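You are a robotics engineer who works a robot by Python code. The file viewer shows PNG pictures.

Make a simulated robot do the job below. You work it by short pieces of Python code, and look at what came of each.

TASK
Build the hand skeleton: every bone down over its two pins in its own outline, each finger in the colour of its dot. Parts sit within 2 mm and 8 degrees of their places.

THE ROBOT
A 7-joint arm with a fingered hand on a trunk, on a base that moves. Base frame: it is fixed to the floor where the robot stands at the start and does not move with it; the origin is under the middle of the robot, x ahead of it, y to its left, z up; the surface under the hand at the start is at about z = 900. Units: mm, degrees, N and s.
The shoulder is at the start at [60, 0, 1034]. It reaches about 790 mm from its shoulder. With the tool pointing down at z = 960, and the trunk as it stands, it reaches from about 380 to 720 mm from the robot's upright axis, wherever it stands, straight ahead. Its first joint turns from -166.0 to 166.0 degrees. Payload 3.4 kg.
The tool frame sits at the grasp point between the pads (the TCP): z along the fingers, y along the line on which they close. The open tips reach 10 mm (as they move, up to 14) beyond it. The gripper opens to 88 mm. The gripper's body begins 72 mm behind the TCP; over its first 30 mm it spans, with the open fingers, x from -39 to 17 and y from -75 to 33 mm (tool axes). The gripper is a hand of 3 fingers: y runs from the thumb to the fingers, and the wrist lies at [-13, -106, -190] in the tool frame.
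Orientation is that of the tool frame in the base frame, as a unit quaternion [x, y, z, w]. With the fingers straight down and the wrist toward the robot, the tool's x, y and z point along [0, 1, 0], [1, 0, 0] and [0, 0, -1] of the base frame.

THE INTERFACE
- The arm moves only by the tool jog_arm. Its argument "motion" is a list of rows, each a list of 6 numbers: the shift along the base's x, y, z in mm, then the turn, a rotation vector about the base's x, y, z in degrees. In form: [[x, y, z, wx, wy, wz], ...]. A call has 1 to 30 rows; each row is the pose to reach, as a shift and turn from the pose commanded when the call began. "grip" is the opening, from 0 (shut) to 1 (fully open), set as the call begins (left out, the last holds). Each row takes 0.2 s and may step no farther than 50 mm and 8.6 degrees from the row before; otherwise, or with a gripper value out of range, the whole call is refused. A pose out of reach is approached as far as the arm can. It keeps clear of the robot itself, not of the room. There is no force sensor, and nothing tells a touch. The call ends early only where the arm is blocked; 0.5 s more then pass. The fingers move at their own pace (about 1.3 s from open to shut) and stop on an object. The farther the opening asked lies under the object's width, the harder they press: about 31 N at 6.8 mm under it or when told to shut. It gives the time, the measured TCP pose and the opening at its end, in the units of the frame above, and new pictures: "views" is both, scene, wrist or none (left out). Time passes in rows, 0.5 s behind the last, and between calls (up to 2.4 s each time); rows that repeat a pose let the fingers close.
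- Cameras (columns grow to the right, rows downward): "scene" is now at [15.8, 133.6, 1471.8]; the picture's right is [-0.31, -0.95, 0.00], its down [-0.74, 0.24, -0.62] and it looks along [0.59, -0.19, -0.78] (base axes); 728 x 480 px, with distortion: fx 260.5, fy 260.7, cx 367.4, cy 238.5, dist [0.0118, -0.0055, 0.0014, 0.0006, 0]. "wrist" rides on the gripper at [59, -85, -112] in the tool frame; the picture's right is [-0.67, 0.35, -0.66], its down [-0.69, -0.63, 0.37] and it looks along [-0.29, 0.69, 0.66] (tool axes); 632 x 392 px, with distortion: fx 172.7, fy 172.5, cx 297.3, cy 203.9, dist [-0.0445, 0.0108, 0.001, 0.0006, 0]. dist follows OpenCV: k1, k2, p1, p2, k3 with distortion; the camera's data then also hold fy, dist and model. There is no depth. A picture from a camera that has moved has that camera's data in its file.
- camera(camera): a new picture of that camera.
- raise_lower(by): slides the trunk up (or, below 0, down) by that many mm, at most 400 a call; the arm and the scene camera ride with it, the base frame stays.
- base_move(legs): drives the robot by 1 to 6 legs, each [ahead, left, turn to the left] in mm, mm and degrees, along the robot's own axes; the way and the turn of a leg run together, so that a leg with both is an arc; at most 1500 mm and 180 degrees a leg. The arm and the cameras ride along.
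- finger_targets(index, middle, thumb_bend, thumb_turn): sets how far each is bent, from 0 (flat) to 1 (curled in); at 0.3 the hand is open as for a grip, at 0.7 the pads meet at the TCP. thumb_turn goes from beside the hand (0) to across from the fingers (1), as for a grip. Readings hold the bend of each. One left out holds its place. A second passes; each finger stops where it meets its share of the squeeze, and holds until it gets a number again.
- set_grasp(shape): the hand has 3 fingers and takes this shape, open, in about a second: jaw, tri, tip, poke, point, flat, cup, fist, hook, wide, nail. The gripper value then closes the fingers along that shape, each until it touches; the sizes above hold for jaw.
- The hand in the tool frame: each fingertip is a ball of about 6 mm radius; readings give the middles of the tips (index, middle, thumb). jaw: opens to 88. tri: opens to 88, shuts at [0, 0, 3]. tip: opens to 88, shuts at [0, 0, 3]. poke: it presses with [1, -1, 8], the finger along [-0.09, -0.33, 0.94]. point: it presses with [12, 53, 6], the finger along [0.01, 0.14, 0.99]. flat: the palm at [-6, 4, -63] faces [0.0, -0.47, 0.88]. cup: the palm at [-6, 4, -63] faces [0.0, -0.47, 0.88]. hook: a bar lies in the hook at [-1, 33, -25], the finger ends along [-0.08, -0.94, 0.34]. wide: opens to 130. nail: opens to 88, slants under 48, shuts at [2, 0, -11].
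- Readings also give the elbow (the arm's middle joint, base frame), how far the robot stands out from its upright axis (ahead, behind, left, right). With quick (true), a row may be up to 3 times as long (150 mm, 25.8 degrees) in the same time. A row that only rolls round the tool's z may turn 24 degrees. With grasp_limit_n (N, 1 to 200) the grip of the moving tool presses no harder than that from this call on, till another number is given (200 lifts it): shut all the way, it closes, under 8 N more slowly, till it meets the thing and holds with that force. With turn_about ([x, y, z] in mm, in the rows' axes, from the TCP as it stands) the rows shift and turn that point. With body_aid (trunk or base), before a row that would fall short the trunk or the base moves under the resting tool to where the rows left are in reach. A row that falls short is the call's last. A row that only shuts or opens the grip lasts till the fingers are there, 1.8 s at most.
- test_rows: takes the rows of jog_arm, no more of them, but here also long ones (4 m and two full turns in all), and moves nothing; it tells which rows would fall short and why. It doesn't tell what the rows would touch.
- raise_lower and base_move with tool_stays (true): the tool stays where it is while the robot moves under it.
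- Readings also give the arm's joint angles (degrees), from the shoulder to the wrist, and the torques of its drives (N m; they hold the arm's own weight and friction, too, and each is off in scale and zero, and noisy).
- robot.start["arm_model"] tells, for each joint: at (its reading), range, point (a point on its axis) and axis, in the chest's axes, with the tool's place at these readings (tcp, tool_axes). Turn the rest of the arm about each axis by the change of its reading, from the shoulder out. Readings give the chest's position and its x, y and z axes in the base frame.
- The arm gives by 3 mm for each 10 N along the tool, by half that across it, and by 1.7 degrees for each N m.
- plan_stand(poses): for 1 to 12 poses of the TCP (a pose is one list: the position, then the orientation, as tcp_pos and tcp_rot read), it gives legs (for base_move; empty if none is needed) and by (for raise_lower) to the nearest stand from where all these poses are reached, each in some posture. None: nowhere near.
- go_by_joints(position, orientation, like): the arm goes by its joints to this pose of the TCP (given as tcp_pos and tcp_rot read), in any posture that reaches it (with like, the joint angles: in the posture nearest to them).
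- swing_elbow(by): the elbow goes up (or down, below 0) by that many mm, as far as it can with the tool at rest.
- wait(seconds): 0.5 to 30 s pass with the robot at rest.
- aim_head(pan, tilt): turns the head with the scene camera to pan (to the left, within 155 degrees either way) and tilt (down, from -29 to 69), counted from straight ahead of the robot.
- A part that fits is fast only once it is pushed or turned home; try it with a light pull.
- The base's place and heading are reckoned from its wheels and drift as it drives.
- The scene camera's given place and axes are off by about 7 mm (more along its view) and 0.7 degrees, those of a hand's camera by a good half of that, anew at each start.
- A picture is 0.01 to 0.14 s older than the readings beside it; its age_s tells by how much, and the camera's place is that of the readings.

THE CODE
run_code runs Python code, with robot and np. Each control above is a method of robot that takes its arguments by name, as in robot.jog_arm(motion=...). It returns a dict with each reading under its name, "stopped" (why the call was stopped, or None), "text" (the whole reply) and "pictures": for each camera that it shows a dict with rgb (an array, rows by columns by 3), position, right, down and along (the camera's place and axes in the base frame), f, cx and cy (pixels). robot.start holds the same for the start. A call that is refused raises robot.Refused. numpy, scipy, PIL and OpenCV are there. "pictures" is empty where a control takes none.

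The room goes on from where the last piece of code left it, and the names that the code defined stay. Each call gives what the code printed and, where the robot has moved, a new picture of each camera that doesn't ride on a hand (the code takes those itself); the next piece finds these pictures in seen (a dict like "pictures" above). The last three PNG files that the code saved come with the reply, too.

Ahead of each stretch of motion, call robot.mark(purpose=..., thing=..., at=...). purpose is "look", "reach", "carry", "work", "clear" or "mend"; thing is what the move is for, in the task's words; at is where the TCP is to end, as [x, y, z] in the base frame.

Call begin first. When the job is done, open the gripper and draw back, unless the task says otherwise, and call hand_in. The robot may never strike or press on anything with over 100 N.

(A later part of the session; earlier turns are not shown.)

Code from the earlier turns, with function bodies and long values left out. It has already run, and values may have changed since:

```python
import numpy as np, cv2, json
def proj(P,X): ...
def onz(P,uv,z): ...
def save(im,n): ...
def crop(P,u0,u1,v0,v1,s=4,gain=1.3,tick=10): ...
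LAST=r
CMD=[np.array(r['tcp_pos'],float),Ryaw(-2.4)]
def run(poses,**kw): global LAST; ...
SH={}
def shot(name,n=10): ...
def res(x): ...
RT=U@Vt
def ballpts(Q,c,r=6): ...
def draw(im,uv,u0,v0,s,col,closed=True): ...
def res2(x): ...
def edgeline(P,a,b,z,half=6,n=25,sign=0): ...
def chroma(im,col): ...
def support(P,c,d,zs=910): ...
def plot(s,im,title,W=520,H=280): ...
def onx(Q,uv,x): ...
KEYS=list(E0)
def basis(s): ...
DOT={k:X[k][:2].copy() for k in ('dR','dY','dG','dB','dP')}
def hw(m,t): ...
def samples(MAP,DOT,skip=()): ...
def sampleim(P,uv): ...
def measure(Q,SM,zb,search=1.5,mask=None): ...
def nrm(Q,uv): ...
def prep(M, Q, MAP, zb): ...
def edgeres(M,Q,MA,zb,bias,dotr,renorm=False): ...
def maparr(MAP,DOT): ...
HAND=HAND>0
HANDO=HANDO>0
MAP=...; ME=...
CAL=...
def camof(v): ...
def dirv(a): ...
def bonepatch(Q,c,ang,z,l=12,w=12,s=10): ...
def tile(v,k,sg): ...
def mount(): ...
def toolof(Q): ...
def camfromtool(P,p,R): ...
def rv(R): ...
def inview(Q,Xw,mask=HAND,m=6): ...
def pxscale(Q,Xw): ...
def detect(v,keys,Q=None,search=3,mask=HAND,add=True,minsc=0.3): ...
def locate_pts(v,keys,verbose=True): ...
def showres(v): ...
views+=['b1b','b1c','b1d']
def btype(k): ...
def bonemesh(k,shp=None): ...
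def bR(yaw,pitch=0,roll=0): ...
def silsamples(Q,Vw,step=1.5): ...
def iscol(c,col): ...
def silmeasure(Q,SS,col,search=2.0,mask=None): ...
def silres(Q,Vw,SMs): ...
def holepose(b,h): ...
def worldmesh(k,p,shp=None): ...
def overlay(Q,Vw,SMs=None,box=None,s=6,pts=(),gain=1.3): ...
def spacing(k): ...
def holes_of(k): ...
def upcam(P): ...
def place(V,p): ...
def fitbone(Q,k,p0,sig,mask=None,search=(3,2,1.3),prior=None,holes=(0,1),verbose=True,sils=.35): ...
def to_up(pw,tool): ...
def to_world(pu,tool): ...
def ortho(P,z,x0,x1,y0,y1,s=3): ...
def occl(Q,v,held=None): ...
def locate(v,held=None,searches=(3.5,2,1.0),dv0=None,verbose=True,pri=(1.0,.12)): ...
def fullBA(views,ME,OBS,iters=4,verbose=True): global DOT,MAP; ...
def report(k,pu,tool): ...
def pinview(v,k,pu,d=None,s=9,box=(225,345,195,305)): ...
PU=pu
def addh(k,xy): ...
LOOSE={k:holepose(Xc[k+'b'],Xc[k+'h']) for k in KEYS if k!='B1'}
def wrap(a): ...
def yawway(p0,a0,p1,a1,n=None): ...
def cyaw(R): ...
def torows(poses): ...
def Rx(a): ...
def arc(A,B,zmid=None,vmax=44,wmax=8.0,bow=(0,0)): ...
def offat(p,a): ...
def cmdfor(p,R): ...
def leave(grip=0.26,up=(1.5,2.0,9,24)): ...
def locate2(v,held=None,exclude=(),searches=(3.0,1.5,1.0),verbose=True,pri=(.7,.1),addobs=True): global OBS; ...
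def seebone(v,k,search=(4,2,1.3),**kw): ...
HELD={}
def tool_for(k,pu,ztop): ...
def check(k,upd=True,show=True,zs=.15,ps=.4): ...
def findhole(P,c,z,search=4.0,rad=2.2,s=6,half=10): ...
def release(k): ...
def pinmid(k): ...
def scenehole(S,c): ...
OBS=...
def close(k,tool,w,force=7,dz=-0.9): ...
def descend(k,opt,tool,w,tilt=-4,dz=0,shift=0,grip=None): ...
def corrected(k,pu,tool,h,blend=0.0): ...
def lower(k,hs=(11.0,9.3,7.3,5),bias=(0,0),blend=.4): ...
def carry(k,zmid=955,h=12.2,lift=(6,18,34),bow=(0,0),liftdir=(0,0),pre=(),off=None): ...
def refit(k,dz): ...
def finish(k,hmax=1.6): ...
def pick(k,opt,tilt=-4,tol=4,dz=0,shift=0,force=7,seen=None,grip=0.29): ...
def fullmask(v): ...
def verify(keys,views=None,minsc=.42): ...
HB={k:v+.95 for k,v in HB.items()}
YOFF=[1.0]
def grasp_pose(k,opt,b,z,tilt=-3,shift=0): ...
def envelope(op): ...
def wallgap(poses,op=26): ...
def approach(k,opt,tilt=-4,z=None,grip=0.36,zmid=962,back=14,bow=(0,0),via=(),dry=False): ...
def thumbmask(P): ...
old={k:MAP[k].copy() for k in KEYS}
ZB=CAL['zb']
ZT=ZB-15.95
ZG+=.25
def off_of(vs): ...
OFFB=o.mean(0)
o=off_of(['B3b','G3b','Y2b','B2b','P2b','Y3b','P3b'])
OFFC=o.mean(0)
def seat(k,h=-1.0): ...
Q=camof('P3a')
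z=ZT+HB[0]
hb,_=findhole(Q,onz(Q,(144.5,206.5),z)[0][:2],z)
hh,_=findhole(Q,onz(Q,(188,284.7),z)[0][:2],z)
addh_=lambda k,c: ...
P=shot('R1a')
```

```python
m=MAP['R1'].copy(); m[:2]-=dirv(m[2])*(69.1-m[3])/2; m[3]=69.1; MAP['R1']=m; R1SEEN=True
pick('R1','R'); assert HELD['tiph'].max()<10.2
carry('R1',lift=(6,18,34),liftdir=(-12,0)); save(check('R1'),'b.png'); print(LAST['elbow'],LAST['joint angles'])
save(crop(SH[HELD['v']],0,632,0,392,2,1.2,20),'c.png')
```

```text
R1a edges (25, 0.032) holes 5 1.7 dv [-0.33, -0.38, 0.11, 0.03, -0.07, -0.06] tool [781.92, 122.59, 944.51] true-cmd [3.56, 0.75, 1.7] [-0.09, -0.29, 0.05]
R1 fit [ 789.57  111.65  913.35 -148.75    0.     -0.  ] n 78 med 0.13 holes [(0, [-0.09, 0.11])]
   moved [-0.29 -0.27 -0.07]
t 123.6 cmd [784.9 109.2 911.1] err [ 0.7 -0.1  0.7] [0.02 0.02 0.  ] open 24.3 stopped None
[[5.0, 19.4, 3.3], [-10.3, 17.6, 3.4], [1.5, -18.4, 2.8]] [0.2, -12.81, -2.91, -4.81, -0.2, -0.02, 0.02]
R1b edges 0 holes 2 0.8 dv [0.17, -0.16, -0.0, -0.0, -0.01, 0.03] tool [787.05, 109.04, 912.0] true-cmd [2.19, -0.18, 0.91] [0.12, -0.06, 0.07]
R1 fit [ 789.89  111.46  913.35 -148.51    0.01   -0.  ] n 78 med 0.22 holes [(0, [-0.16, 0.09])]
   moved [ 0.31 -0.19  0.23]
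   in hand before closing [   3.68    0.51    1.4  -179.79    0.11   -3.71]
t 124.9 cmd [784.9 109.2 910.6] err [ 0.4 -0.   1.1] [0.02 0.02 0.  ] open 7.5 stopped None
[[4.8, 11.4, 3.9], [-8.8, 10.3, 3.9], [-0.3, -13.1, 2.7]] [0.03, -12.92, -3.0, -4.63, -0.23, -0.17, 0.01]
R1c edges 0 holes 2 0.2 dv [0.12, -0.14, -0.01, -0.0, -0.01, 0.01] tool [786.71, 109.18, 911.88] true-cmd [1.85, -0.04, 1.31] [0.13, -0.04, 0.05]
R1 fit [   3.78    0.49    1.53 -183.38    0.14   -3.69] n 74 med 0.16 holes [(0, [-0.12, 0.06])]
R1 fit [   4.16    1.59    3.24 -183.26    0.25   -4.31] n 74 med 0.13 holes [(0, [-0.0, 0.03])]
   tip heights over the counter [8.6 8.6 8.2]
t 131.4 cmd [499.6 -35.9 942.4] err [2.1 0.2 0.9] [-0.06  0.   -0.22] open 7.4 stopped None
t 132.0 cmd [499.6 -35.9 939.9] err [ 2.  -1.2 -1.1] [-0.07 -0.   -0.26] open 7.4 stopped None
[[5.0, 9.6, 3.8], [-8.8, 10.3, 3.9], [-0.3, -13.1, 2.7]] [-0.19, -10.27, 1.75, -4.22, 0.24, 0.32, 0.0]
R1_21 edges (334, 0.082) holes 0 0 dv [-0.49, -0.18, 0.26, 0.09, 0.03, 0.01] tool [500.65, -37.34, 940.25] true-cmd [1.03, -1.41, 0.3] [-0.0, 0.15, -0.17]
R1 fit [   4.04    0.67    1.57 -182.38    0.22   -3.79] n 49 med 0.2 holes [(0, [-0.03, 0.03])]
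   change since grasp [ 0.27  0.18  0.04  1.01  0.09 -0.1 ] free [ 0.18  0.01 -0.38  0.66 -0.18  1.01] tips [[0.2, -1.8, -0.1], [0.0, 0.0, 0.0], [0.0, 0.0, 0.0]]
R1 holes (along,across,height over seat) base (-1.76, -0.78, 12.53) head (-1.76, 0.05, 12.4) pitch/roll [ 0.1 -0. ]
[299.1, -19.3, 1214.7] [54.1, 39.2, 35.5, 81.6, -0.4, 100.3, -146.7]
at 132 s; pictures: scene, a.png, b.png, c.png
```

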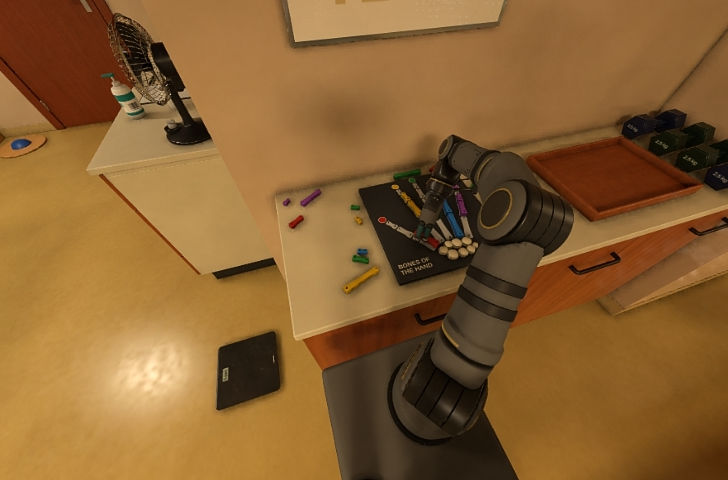

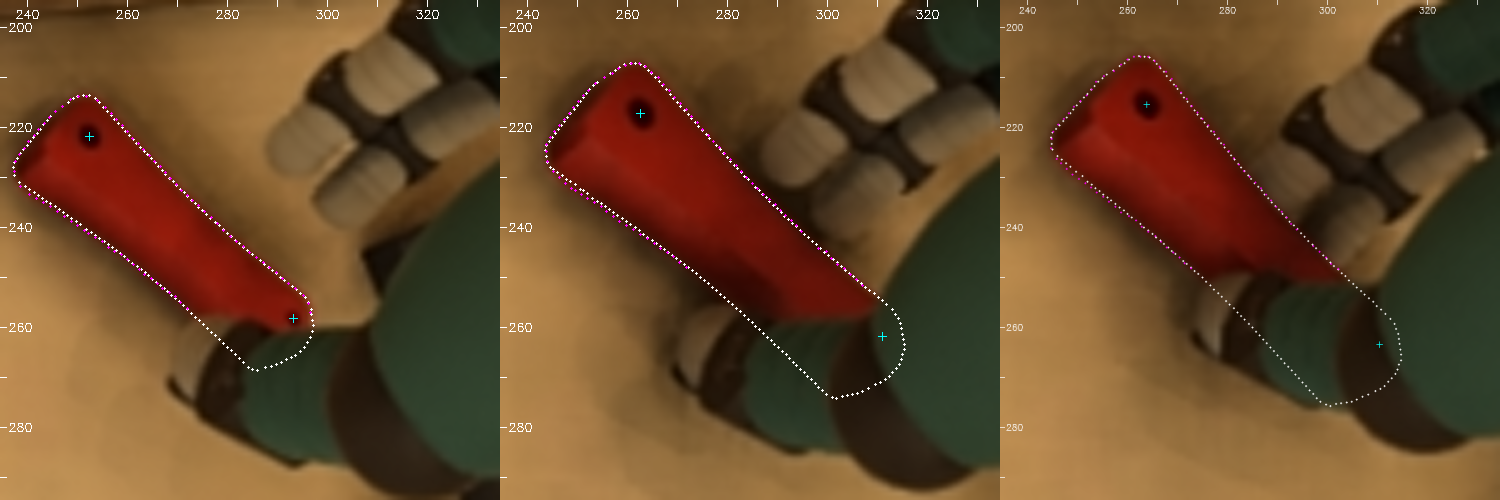

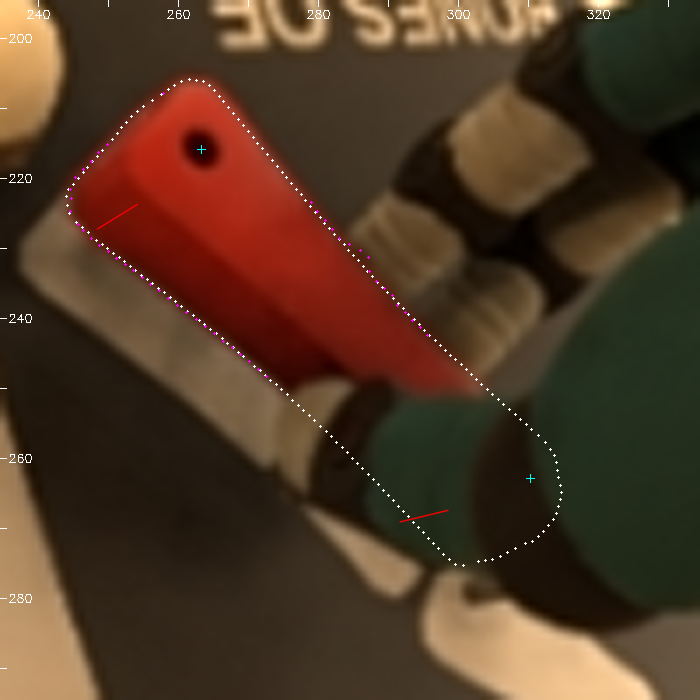

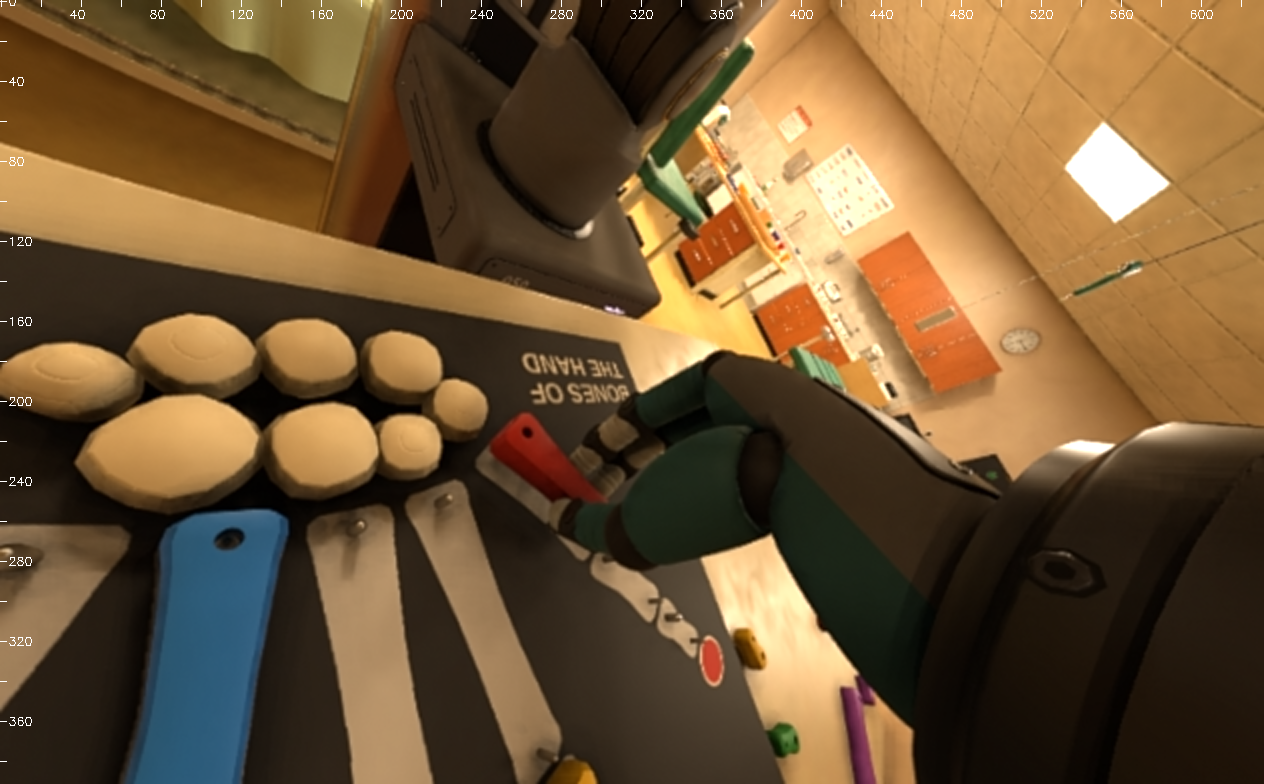

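```python
v=HELD['v']; old={k:MAP[k].copy() for k in KEYS}; z0=CAL['zb']; h0=RT.T@CAL['he'][:3]
for vv in('s1','w1','w0','b1f'):
    Q=camof(vv); ME[vv]=prep(measure(Q,samples(MAP,DOT),CAL['zb'],1.5,HANDO if vv[0]=='w' else (HAND if vv[0]=='s' else occl(Q,vv,('B1',PU)))),Q,MAP,CAL['zb'])
views.append(v); fullBA(views,ME,OBS,iters=3,verbose=False)
print({k:(MAP[k]-old[k])[:4].round(2).tolist() for k in('R1','R2','R3','Y1','G1','P1')},CAL['zb']-z0,RT.T@CAL['he'][:3]-h0)
def mapview(v,k,s=9,l=42):
    m=MAP[k]; Q=camof(v); im=np.clip(bonepatch(Q,m[:2],m[2],CAL['zb'],l,18,s)*1.5,0,255).astype(np.uint8).copy(); d=dirv(m[2]); n=np.array([-d[1],d[0]])
    tp=lambda p:(int((18-(p-m[:2])@n)*s),int((l-(p-m[:2])@d)*s))
    ks,kind,A=samples({k:m},{})
    for p in A[:,:2]: cv2.circle(im,tp(p),1,(0,255,255),-1)
    for j in(0,1):
        c=pinmid(k)+d*holes_of(k)[j,0]; top=onz(Q,proj(Q,np.r_[c,CAL['zb']+8]),CAL['zb'])[0][:2]; cv2.line(im,tp(c),tp(top),(255,0,0),1); cv2.circle(im,tp(c),2,(255,0,0),-1)
    return im
save(np.hstack([mapview(vv,'R1') for vv in(v,'w1','w0','b1f','s1')]),'a.png')
```

```text
cost 1348 he [ 1.19 -5.68  9.03  0.02  0.2   0.45] sd [0.46 0.31 0.48 0.05 0.06 0.05] tool [ 0.51 10.26  3.11]
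intr [-0.22 -0.04 -0.36 -0.27  0.01 -0.  ] [0.15 0.11 0.26 0.15 0.03 0.01] zb 916.05 0.64 dotr 11.47
{'R1': [0.09, 0.02, 0.01, -0.11], 'R2': [0.02, -0.01, 0.01, -0.0], 'R3': [0.02, -0.01, 0.01, 0.03], 'Y1': [0.03, -0.0, 0.0, 0.03], 'G1': [0.03, -0.01, 0.0, 0.01], 'P1': [0.03, -0.02, 0.01, 0.02]} 0.007891126896993228 [ 0.02205    -0.00486854  0.01176196]
at 132 s; pictures: a.png
```

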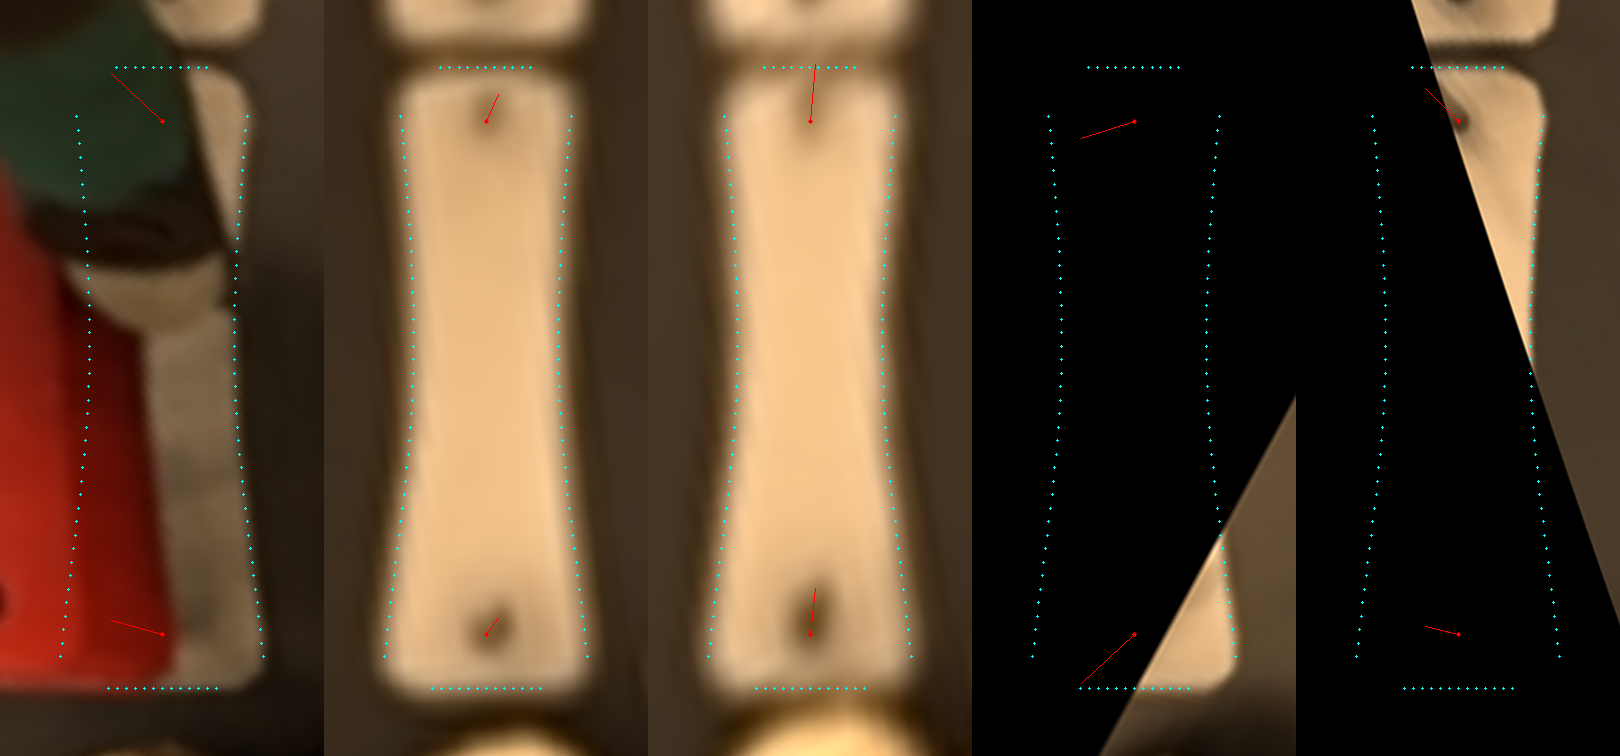

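```python
def iscol(c,col):
    r,g,b=np.maximum(c,1)
    return {'B':b>1.15*r and b>0.85*g,'G':g>1.15*r and g>1.5*b,'R':r>2.15*g and r>2.5*b,'P':b>1.1*g and r>1.4*g,'Y':r>3.4*b and g>2.1*b and 1.15*g<r<2.3*g}[col]
pu,d=fitbone(upcam(SH['R1c']),'R1',HELD['pu0'],[5,5,.1,8,.1,.1],thumbmask(SH['R1c']),search=(1.5,1.2))
HELD['tool']=toolof(camof(v)); refit('R1',0)
pu,d=fitbone(upcam(SH[v]),'R1',HELD['pu'],[5,5,.1,8,.3,.3],thumbmask(SH[v]),search=(1.2,),prior=HELD['pu0']); save(pinview(v,'R1',pu,d,8,(235,335,195,295)),'b.png')
```

```text
R1 fit [   3.86    0.49    1.56 -183.35    0.15   -3.7 ] n 74 med 0.14 holes [(0, [-0.12, 0.06])]
R1 fit [   4.12    0.71    1.56 -182.55    0.31   -3.48] n 73 med 0.2 holes [(0, [0.03, -0.02])]
R1 holes (along,across,height over seat) base (-1.87, -0.72, 12.55) head (-1.88, -0.07, 12.32) pitch/roll [0.2 0.2]
R1 fit [   4.11    0.69    1.56 -182.59    0.24   -3.61] n 73 med 0.2 holes [(0, [0.03, -0.03])]
at 132 s; pictures: b.png
```

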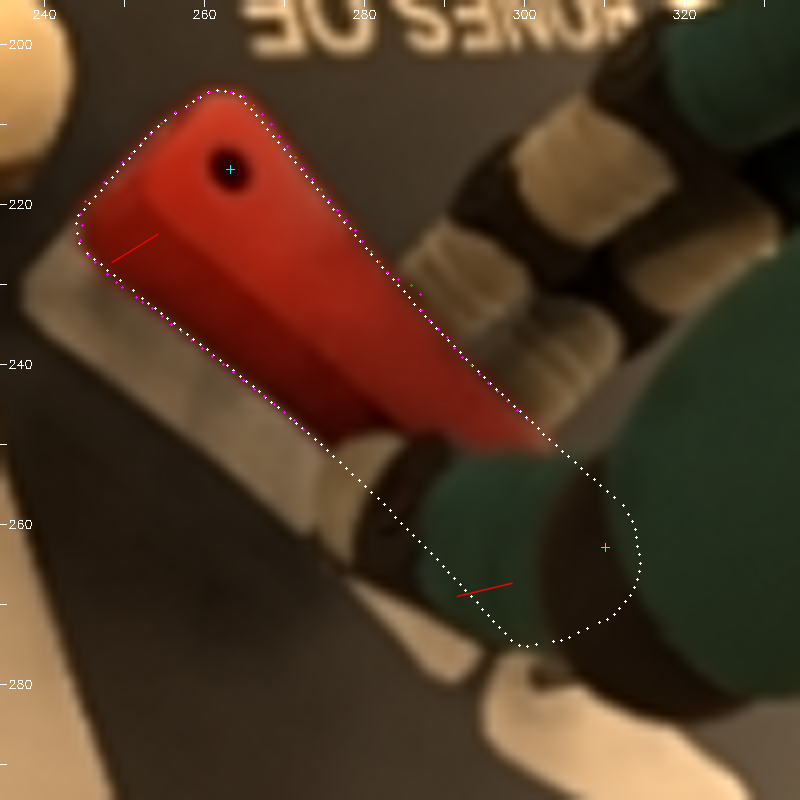

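```python
HELD['pu'][3]-=0.15; HELD['pu'][1]+=0.07
lower('R1',hs=(11.2,10.4,9.0,7.0,4.5),blend=.2); save(check('R1'),'a.png')
```

```text
t 133.9 cmd [500.8 -34.7 932.1] err [ 0.5 -1.2 -0.1] [0.01 0.33 0.24] open 7.4 stopped None
[-0.72, -10.58, 2.15, -3.75, 0.46, 0.45, 0.08]
R1_22 edges (299, 0.087) holes 0 0 dv [0.37, -0.33, -0.97, 0.07, 0.04, -0.04] tool [501.29, -35.8, 931.43] true-cmd [0.54, -1.06, -0.64] [-0.03, 0.37, 0.34]
R1 fit [   3.93    0.87    1.57 -182.65   -0.06   -3.5 ] n 55 med 0.24 holes [(0, [0.1, 0.04])]
   change since grasp [ 0.15  0.38  0.03  0.73 -0.19  0.19] free [ 0.48  1.84  1.61 -1.21 -2.28  1.86] tips [[-0.1, -1.5, -1.4], [0.0, 0.0, 0.0], [0.0, 0.0, 0.0]]
R1 holes (along,across,height over seat) base (-0.35, 0.15, 3.54) head (-0.35, 0.69, 3.71) pitch/roll [-0.2  0.1]
at 134 s; pictures: scene, a.png
```

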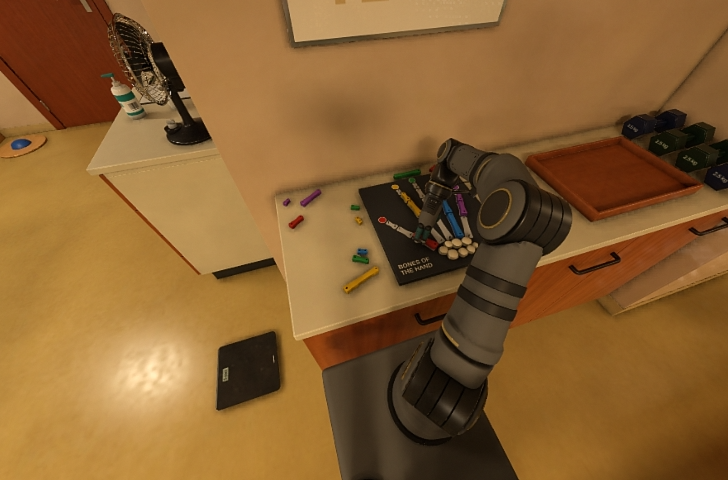

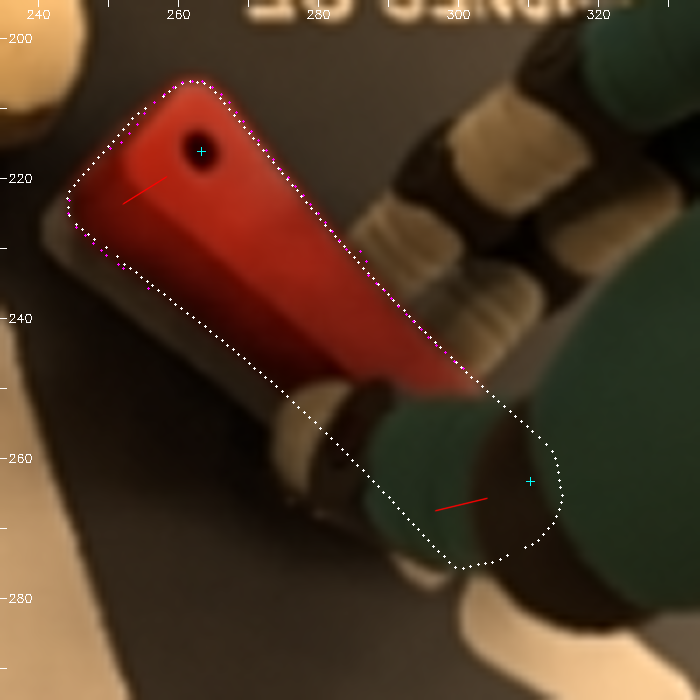

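```python
finish('R1',1.2)
approach('Y4','L',grip=0.34,zmid=960)
P=shot('Y4a'); save(crop(P,0,632,0,392,2,1.2,20),'b.png'); print(LAST['elbow'],LAST['joint angles'])
```

```text
t 134.6 cmd [500.8 -34.7 927.5] err [ 2.7  0.8 -0.5] [0.01 0.33 0.24] open 7.3 stopped None
[-0.46, -9.76, 1.86, -3.96, 0.31, 0.43, 0.04]
R1_23 edges (297, 0.076) holes 0 0 dv [0.16, -1.07, 0.96, 0.01, 0.05, 0.03] tool [501.75, -35.36, 927.86] true-cmd [1.0, -0.62, 0.4] [-0.02, 0.4, 0.35]
R1 fit [   3.8     0.92    1.62 -182.87    0.03   -3.63] n 64 med 0.35 holes [(0, [0.04, 0.11])]
   change since grasp [ 0.02  0.43  0.08  0.52 -0.1   0.07] free [ 0.5   2.32  2.33 -1.61 -2.39  1.77] tips [[-0.1, -1.5, -1.4], [0.0, 0.0, 0.0], [0.0, 0.0, 0.0]]
R1 holes (along,across,height over seat) base (0.41, 0.33, 0.06) head (0.41, 0.67, 0.12) pitch/roll [-0.1  0. ]
t 135.9 cmd [500.8 -34.7 951.5] err [ 0.8  0.3 -1.9] [-0.07  0.19  0.24] open 24.6 stopped None
R1r edges (327, 0.08) holes 0 0 dv [0.15, -0.18, 0.66, 0.08, -0.02, -0.02] tool [500.92, -35.01, 950.77] true-cmd [0.17, -0.26, -0.68] [-0.04, 0.38, 0.34]
placed R1 offset [0.32 0.61 0.2 ] 71
rows 6 wall gap [106.9   9. ]
t 137.7 cmd [641.9  85.6 942.8] err [ 1.9 -1.5 -0.8] [0.11 0.11 0.17] open 29.3 stopped None
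[373.4, 12.1, 1174.3] [33.3, 51.5, 35.0, 60.7, 11.9, 88.6, -111.0]
at 138 s; pictures: scene, a.png, b.png
```

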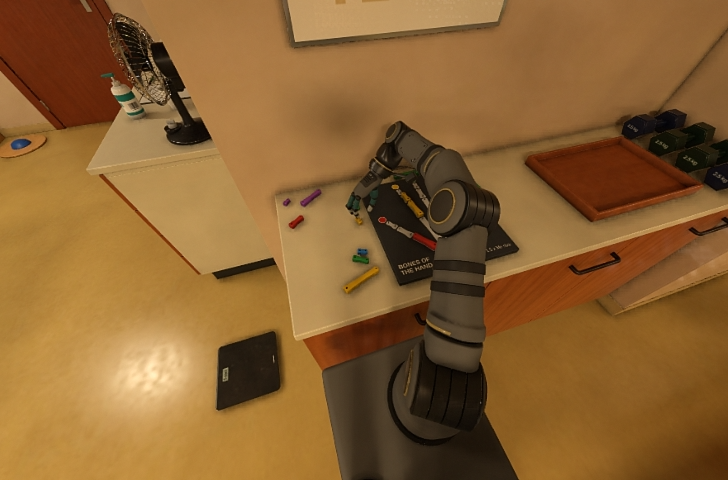

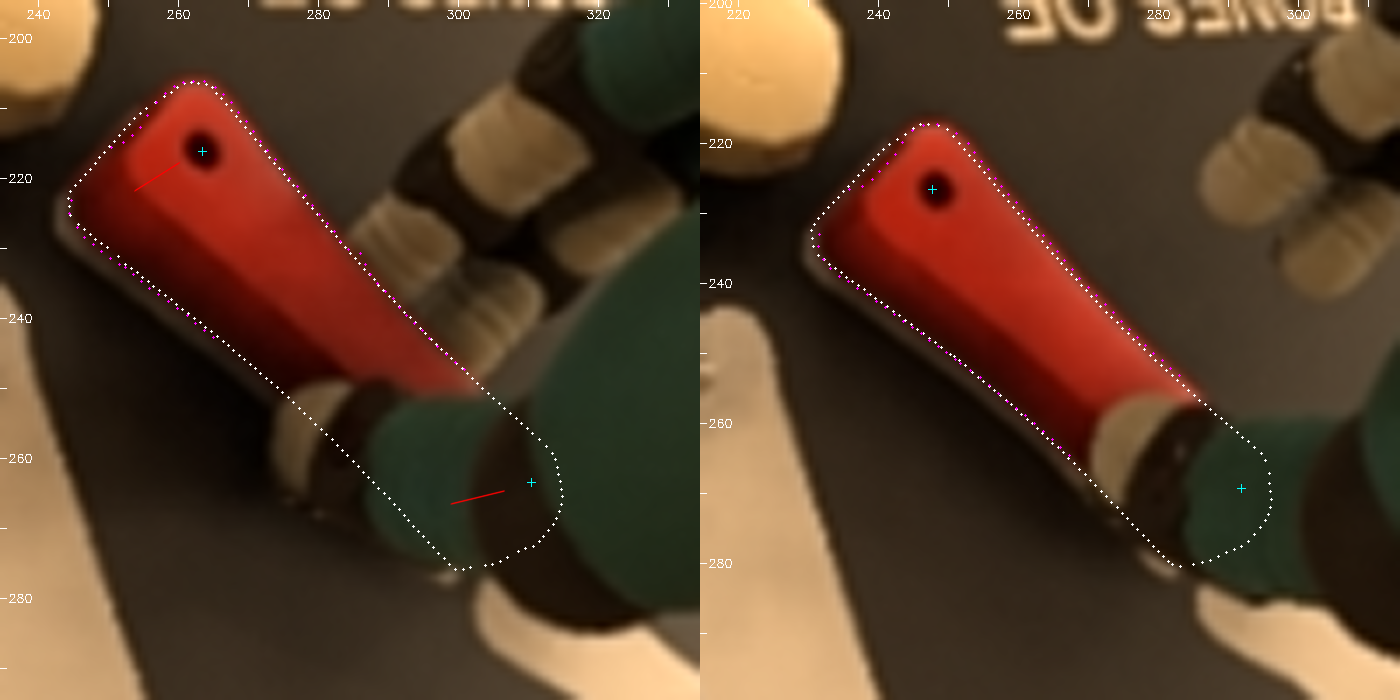

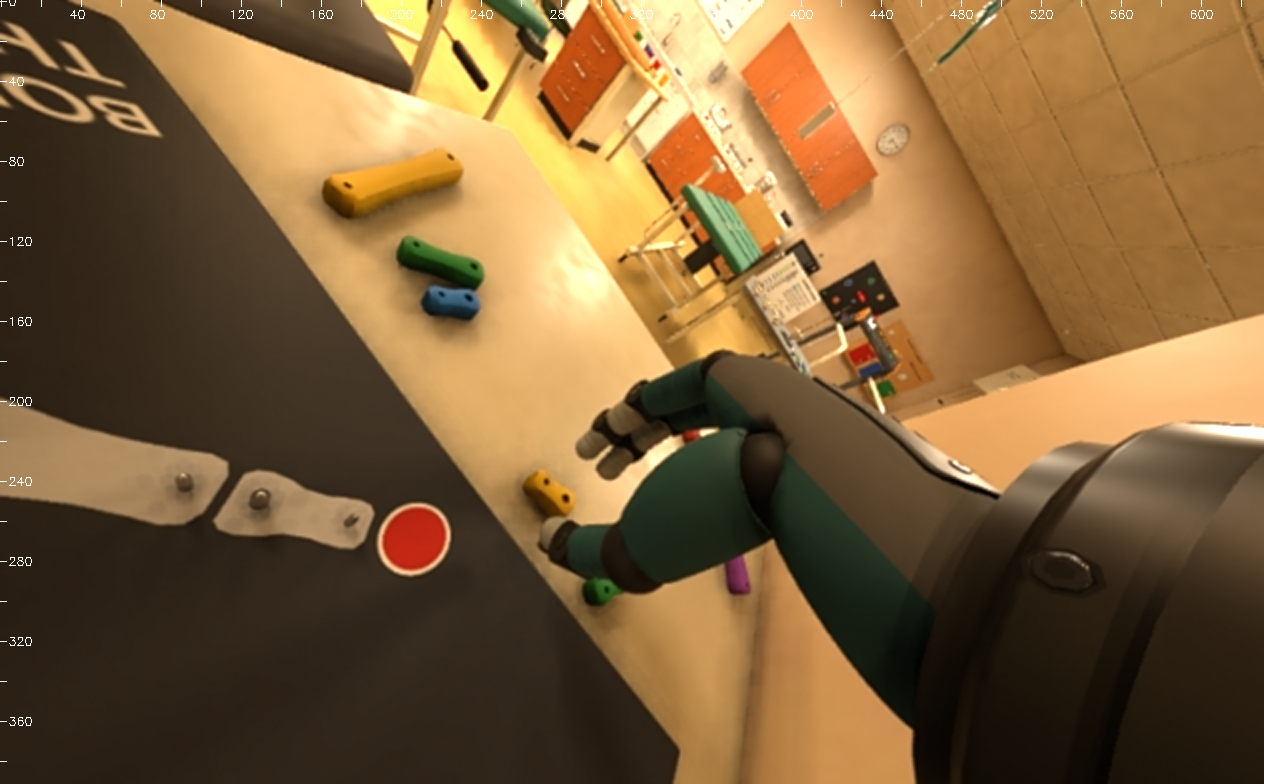

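```python
pick('Y4','L',dz=-0.4,grip=0.28); assert HELD['tiph'].max()<9.7
carry('Y4'); save(check('Y4'),'b.png'); print(LAST['elbow'],LAST['joint angles'])
```

```text
Y4a edges (137, 0.084) holes 0 0 dv [-0.26, -0.03, 0.57, -0.02, -0.0, -0.0] tool [643.1, 84.92, 942.04] true-cmd [1.2, -0.66, -0.76] [0.17, 0.16, 0.24]
Y4 fit [ 645.02   97.9   912.04 -167.72   -0.     -0.  ] n 26 med 0.17 holes [(0, [0.17, 0.01]), (1, [-0.06, -0.03])]
   moved [-0.02 -0.7   1.73]
t 139.0 cmd [639.6  98.6 911.1] err [2.2 0.2 0.5] [ 0.12 -0.26  0.12] open 25.0 stopped None
[[4.8, 18.5, 3.7], [-9.2, 18.3, 2.8], [-0.2, -19.5, 1.9]] [-0.49, -12.05, 2.12, -4.18, 0.38, 0.11, 0.03]
Y4b edges (109, 0.116) holes 1 2.2 dv [-0.25, -0.32, 0.18, -0.02, -0.08, -0.02] tool [641.5, 98.22, 911.37] true-cmd [1.86, -0.41, 0.31] [0.18, -0.03, 0.16]
Y4 fit [ 645.08   97.79  912.04 -167.63   -0.     -0.  ] n 19 med 0.2 holes [(0, [0.12, 0.01]), (1, [-0.03, -0.07])]
   moved [ 0.06 -0.11  0.09]
   in hand before closing [-3.4   1.13  0.74  0.15 -0.21  3.98]
t 140.5 cmd [639.6  98.6 911.1] err [2.2 0.4 0.4] [ 0.24 -0.25  0.12] open 6.8 stopped None
[[4.6, 6.6, 4.3], [-10.5, 9.5, 3.1], [-0.1, -13.1, 2.1]] [-0.04, -12.19, 2.36, -4.5, 0.42, 0.2, 0.02]
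Y4c edges (109, 0.111) holes 1 1.6 dv [-0.25, -0.29, 0.14, -0.02, -0.06, -0.02] tool [641.46, 98.48, 911.18] true-cmd [1.82, -0.15, 0.12] [0.2, -0.02, 0.18]
Y4 fit [-3.27  2.13  0.95  5.19 -0.2   3.99] n 12 med 0.1 holes []
Y4 fit [-3.17  2.05  1.18  7.16 -0.12  4.27] n 14 med 0.12 holes []
   tip heights over the counter [7.2 8.7 8.1]
t 147.0 cmd [707.6 -63.  947.3] err [ 1.6  0.4 -0.3] [-0.14  0.09  0.01] open 7.2 stopped None
t 147.9 cmd [707.6 -63.  939.3] err [ 1.1  2.3 -0.2] [-0.14  0.09  0.01] open 7.3 stopped None
[[4.6, 6.6, 4.3], [-9.2, 8.4, 2.8], [-0.1, -13.1, 2.1]] [-0.21, -12.07, -3.77, -4.34, -0.33, -0.16, 0.03]
Y4_24 edges (210, 0.046) holes 0 0 dv [0.38, -0.64, 0.24, 0.01, -0.01, -0.08] tool [709.32, -62.3, 939.34] true-cmd [1.76, 0.71, -0.0] [-0.1, 0.02, 0.08]
Y4 fit [-2.17  4.03  0.95 -0.32 -0.2   4.  ] n 15 med 0.15 holes []
   change since grasp [ 1.09  1.89 -0.   -5.51 -0.    0.01] free [ 1.    1.81 -0.23 -6.54 -0.11 -0.01] tips [[0.0, 0.0, 0.0], [1.3, -1.1, -0.3], [0.0, 0.0, 0.0]]
Y4 holes (along,across,height over seat) base (0.98, 3.64, 11.96) head (0.92, 2.31, 12.05) pitch/roll [-0.4  0.2]
[404.2, 162.7, 1165.4] [-19.2, 54.4, -46.5, 62.4, -3.8, 63.7, 79.5]
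at 148 s; pictures: scene, a.png, b.png
```

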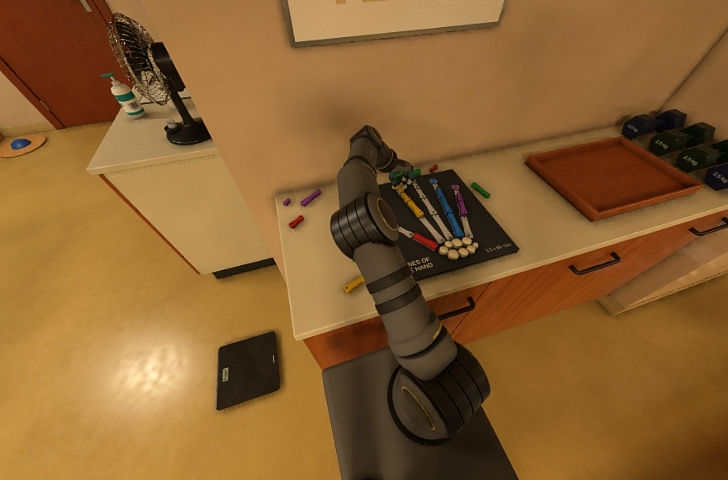

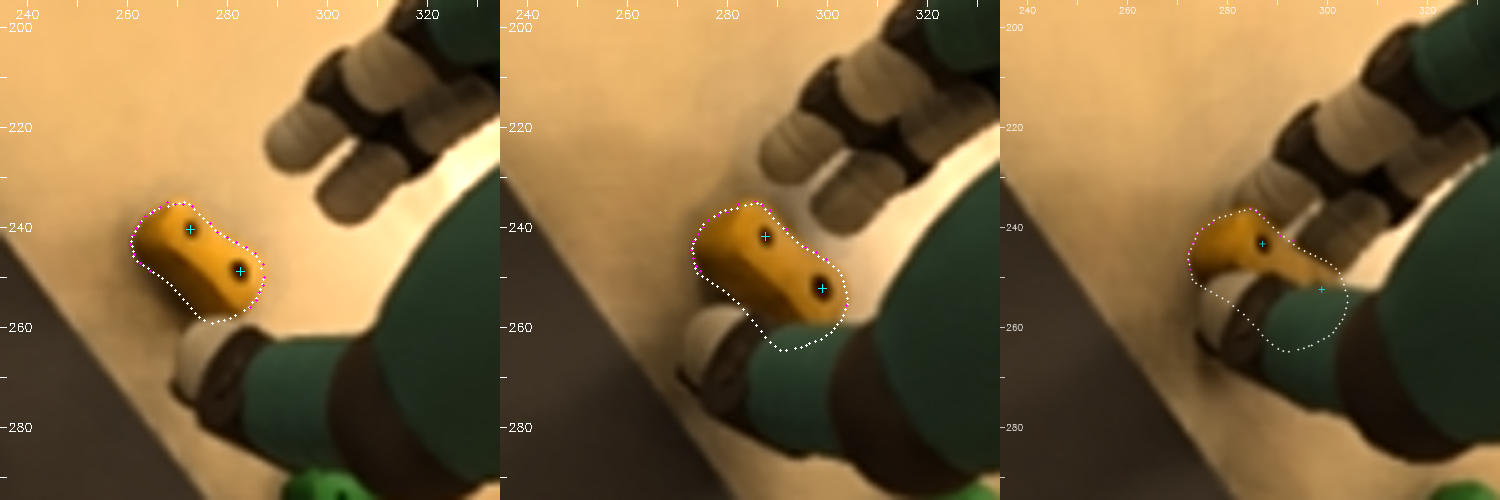

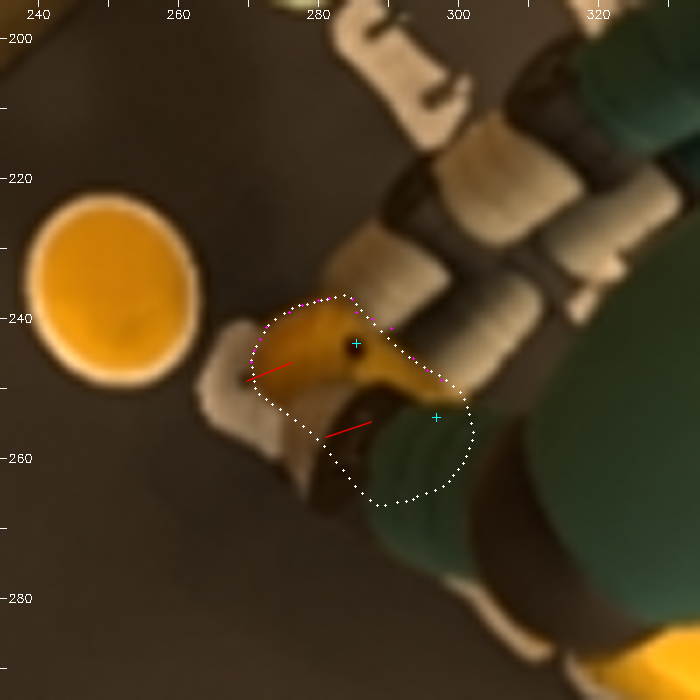

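```python
v=HELD['v']
A=crop(SH['Y4c'],262,327,208,273,11,1.5); Bm=crop(SH[v],262,327,208,273,11,2.0)
for im in(A,Bm):
    for u in range(270,327,10):
        for w_ in range(210,273,10): cv2.drawMarker(im,(int((u-262+.5)*11),int((w_-208+.5)*11)),(0,255,255),0,5,1)
save(np.hstack([A,Bm]),'a.png')
Q=upcam(SH[v]); c=np.array([4.,2.,1.]); print([(proj(Q,c+e)-proj(Q,c)).round(2) for e in np.eye(3)])
```

```text
[array([-0.85, -0.78]), array([-0.5 ,  0.98]), array([ 0.78, -0.26])]
at 148 s; pictures: a.png
```

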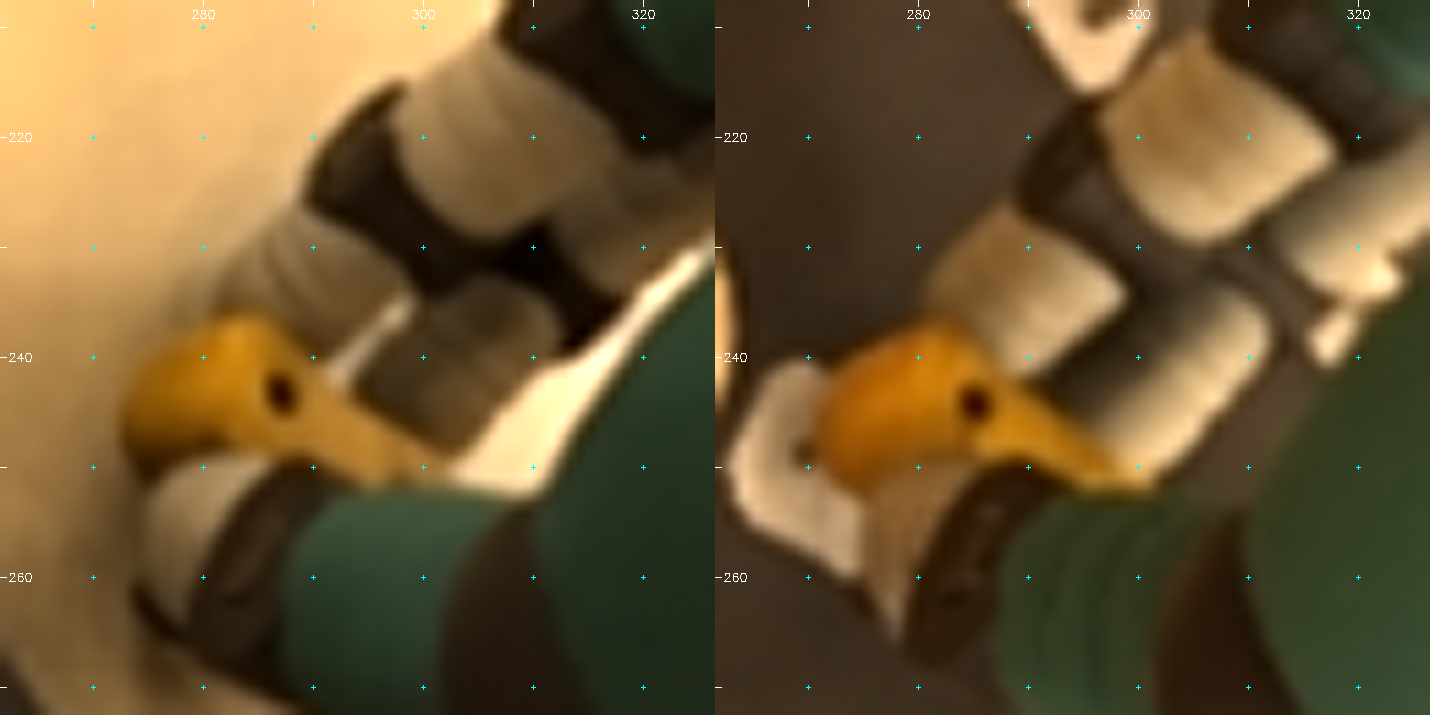

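```python
def thumbmask(P):
    m=np.zeros((392,632),np.uint8); op=P['read'].get('opening',30)
    pts=np.array([(273,251),(277,248),(288,248),(294,251),(309,251),(314,239),(332,222),(365,210),(632,210),(632,392),(400,392),(380,271),(330,285),(319,288),(308,285),(296,281),(276,271),(271,264)],float)
    pts+=np.array([-.15,.42])*max(0,op-9); cv2.fillPoly(m,[pts.astype(np.int32)],1); return m>0
P=shot('Y4_x'); HELD['v']='Y4_x'; tool=locate2('Y4_x',held=('Y4',HELD['pu']),pri=(1,.12)); HELD['tool']=tool
pc,d=fitbone(upcam(SH['Y4c']),'Y4',HELD['pu0'],[5,5,.1,8,.1,.1],thumbmask(SH['Y4c']),search=(2,1.2))
pr=pc.copy(); pr[1]+=.45
pu,d=fitbone(upcam(P),'Y4',HELD['pu'],[5,.2,4,8,1.5,1.5],thumbmask(P),search=(2,1.2),prior=pr)
HELD['pu']=pu; HELD['pu0']=pu.copy(); HELD['e']=report('Y4',pu,tool); save(pinview('Y4_x','Y4',pu,d,8,(245,325,205,285)),'a.png')
```

```text
Y4_x edges (208, 0.046) holes 0 0 dv [0.38, -0.65, 0.24, 0.01, -0.01, -0.09] tool [709.32, -62.3, 939.34] true-cmd [1.76, 0.71, -0.0] [-0.1, 0.02, 0.08]
Y4 fit [-3.38  1.69  0.95  8.17 -0.2   4.  ] n 15 med 0.14 holes [(1, [-0.02, -0.0])]
Y4 fit [-4.    2.17 -2.56  1.76 -1.8   2.82] n 14 med 0.33 holes [(1, [0.01, -0.07])]
Y4 holes (along,across,height over seat) base (-1.04, 1.46, 8.4) head (-1.07, 0.65, 8.84) pitch/roll [-1.8 -1. ]
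at 148 s; pictures: a.png
```

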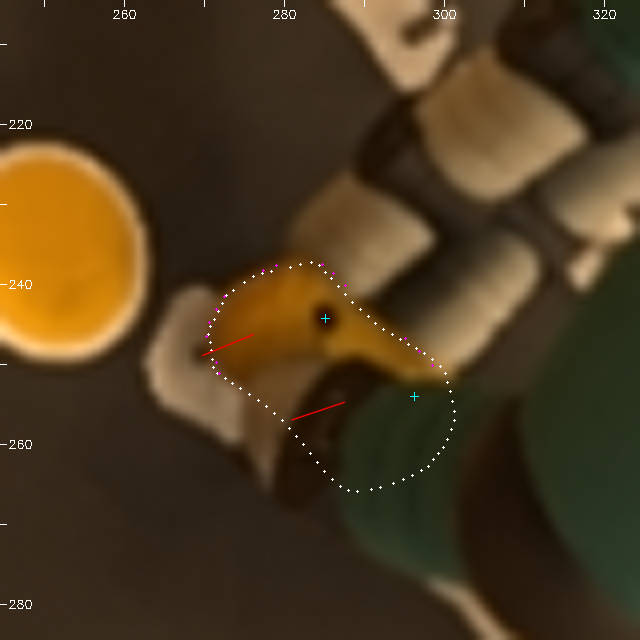

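```python
pr=pc.copy(); pr[2]=-1.4
pu,d=fitbone(upcam(P),'Y4',HELD['pu'],[5,5,.1,8,1.0,1.0],thumbmask(P),search=(2,1.2),prior=pr)
pu[4:]=pc[4:]; HELD['pu']=pu; HELD['pu0']=pu.copy(); HELD['e']=report('Y4',pu,tool)
lower('Y4',hs=(11.2,10.8,9.0,7.0,4.5),blend=.2); save(check('Y4',zs=1.5),'a.png')
```

```text
Y4 fit [-3.46  2.97 -1.4   0.95 -0.9   3.56] n 13 med 0.36 holes [(1, [0.0, -0.06])]
Y4 holes (along,across,height over seat) base (-0.42, 2.39, 9.69) head (-0.46, 1.37, 9.77) pitch/roll [-0.3  0.1]
t 149.5 cmd [708.3 -64.3 934.1] err [ 1.8  0.  -0.5] [-0.33 -0.09 -0.25] open 8.1 stopped None
[0.08, -12.17, -3.92, -4.58, -0.37, -0.31, 0.04]
Y4_25 edges (192, 0.038) holes 0 0 dv [0.44, 0.0, -0.26, 0.02, 0.04, -0.01] tool [711.29, -64.49, 934.46] true-cmd [2.98, -0.16, 0.37] [-0.4, -0.14, -0.15]
Y4 fit [-3.62  3.28 -1.48  0.98 -0.23  4.07] n 14 med 0.23 holes [(1, [-0.03, 0.02])]
   change since grasp [-0.16  0.31 -0.08  0.03 -0.02  0.08] free [-0.55  0.98 -2.83 -5.2  -0.06  0.91] tips [[1.4, -1.0, -0.1], [1.0, -1.6, 0.3], [-0.1, 0.8, 0.2]]
Y4 holes (along,across,height over seat) base (0.92, -0.42, 4.72) head (0.92, -0.46, 4.75) pitch/roll [-0.1 -0.2]
at 149 s; pictures: scene, a.png
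```

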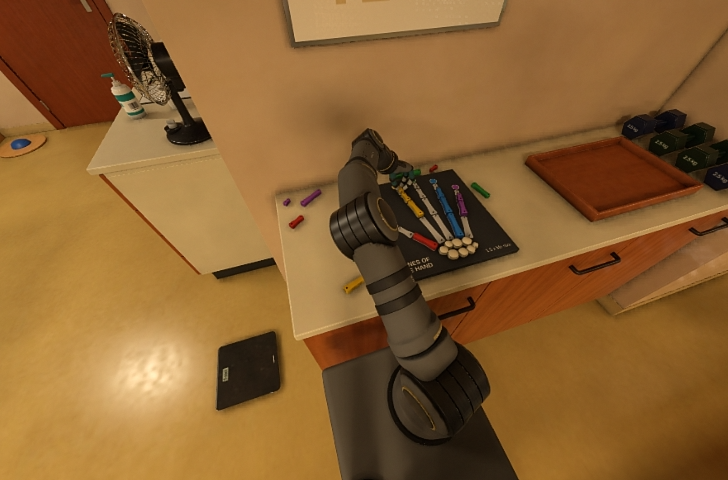

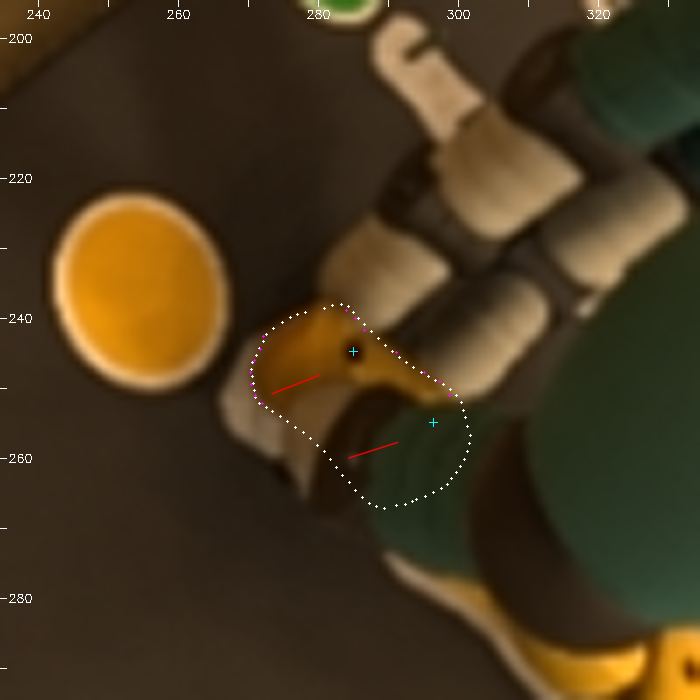

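```python
finish('Y4',1.6)
approach('R2','R',grip=0.34,zmid=962)
P=shot('R2a'); save(crop(P,0,632,0,392,2,1.2,20),'b.png'); print(LAST['elbow'],LAST['joint angles'])
```

```text
t 150.2 cmd [708.3 -64.3 928.3] err [1.6 1.6 2.3] [-0.33 -0.2  -0.25] open 8.0 stopped None
[-0.06, -11.24, -3.81, -3.75, -0.33, -0.16, 0.05]
Y4_26 edges (161, 0.043) holes 0 0 dv [0.22, -1.29, 0.07, -0.01, 0.03, -0.02] tool [710.79, -64.19, 929.65] true-cmd [2.48, 0.14, 1.3] [-0.41, -0.15, -0.19]
Y4 fit [-3.51  3.23 -1.4   1.9  -0.18  3.95] n 8 med 0.17 holes [(1, [0.02, -0.01])]
   change since grasp [-0.05  0.26 -0.01  0.94  0.02 -0.05] free [-1.    0.42 -3.9  -5.88  0.01  0.45] tips [[1.4, -1.0, -0.1], [1.0, -1.6, 0.3], [-0.1, 0.8, 0.2]]
Y4 holes (along,across,height over seat) base (0.56, -0.21, -0.0) head (0.56, -0.05, 0.01) pitch/roll [-0.  -0.4]
t 151.6 cmd [708.3 -64.3 952.3] err [ 1.   1.2 -0.2] [-0.45 -0.09 -0.25] open 22.0 stopped None
Y4r edges (276, 0.034) holes 0 0 dv [0.2, -0.09, 0.49, 0.02, 0.0, -0.08] tool [710.45, -63.56, 951.16] true-cmd [2.14, 0.77, -1.19] [-0.37, -0.11, -0.16]
placed Y4 offset [ 0.31 -0.1   1.2 ] 10
rows 17 wall gap [58.1  8. ]
t 155.9 cmd [694.7 263.6 942.8] err [ 2.1  0.8 -0. ] [ 0.06 -0.4   0.01] open 26.3 stopped None
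[328.5, 107.3, 1253.1] [8.9, 27.3, 24.8, 95.5, 15.5, 22.2, -38.2]
at 156 s; pictures: scene, a.png, b.png
```

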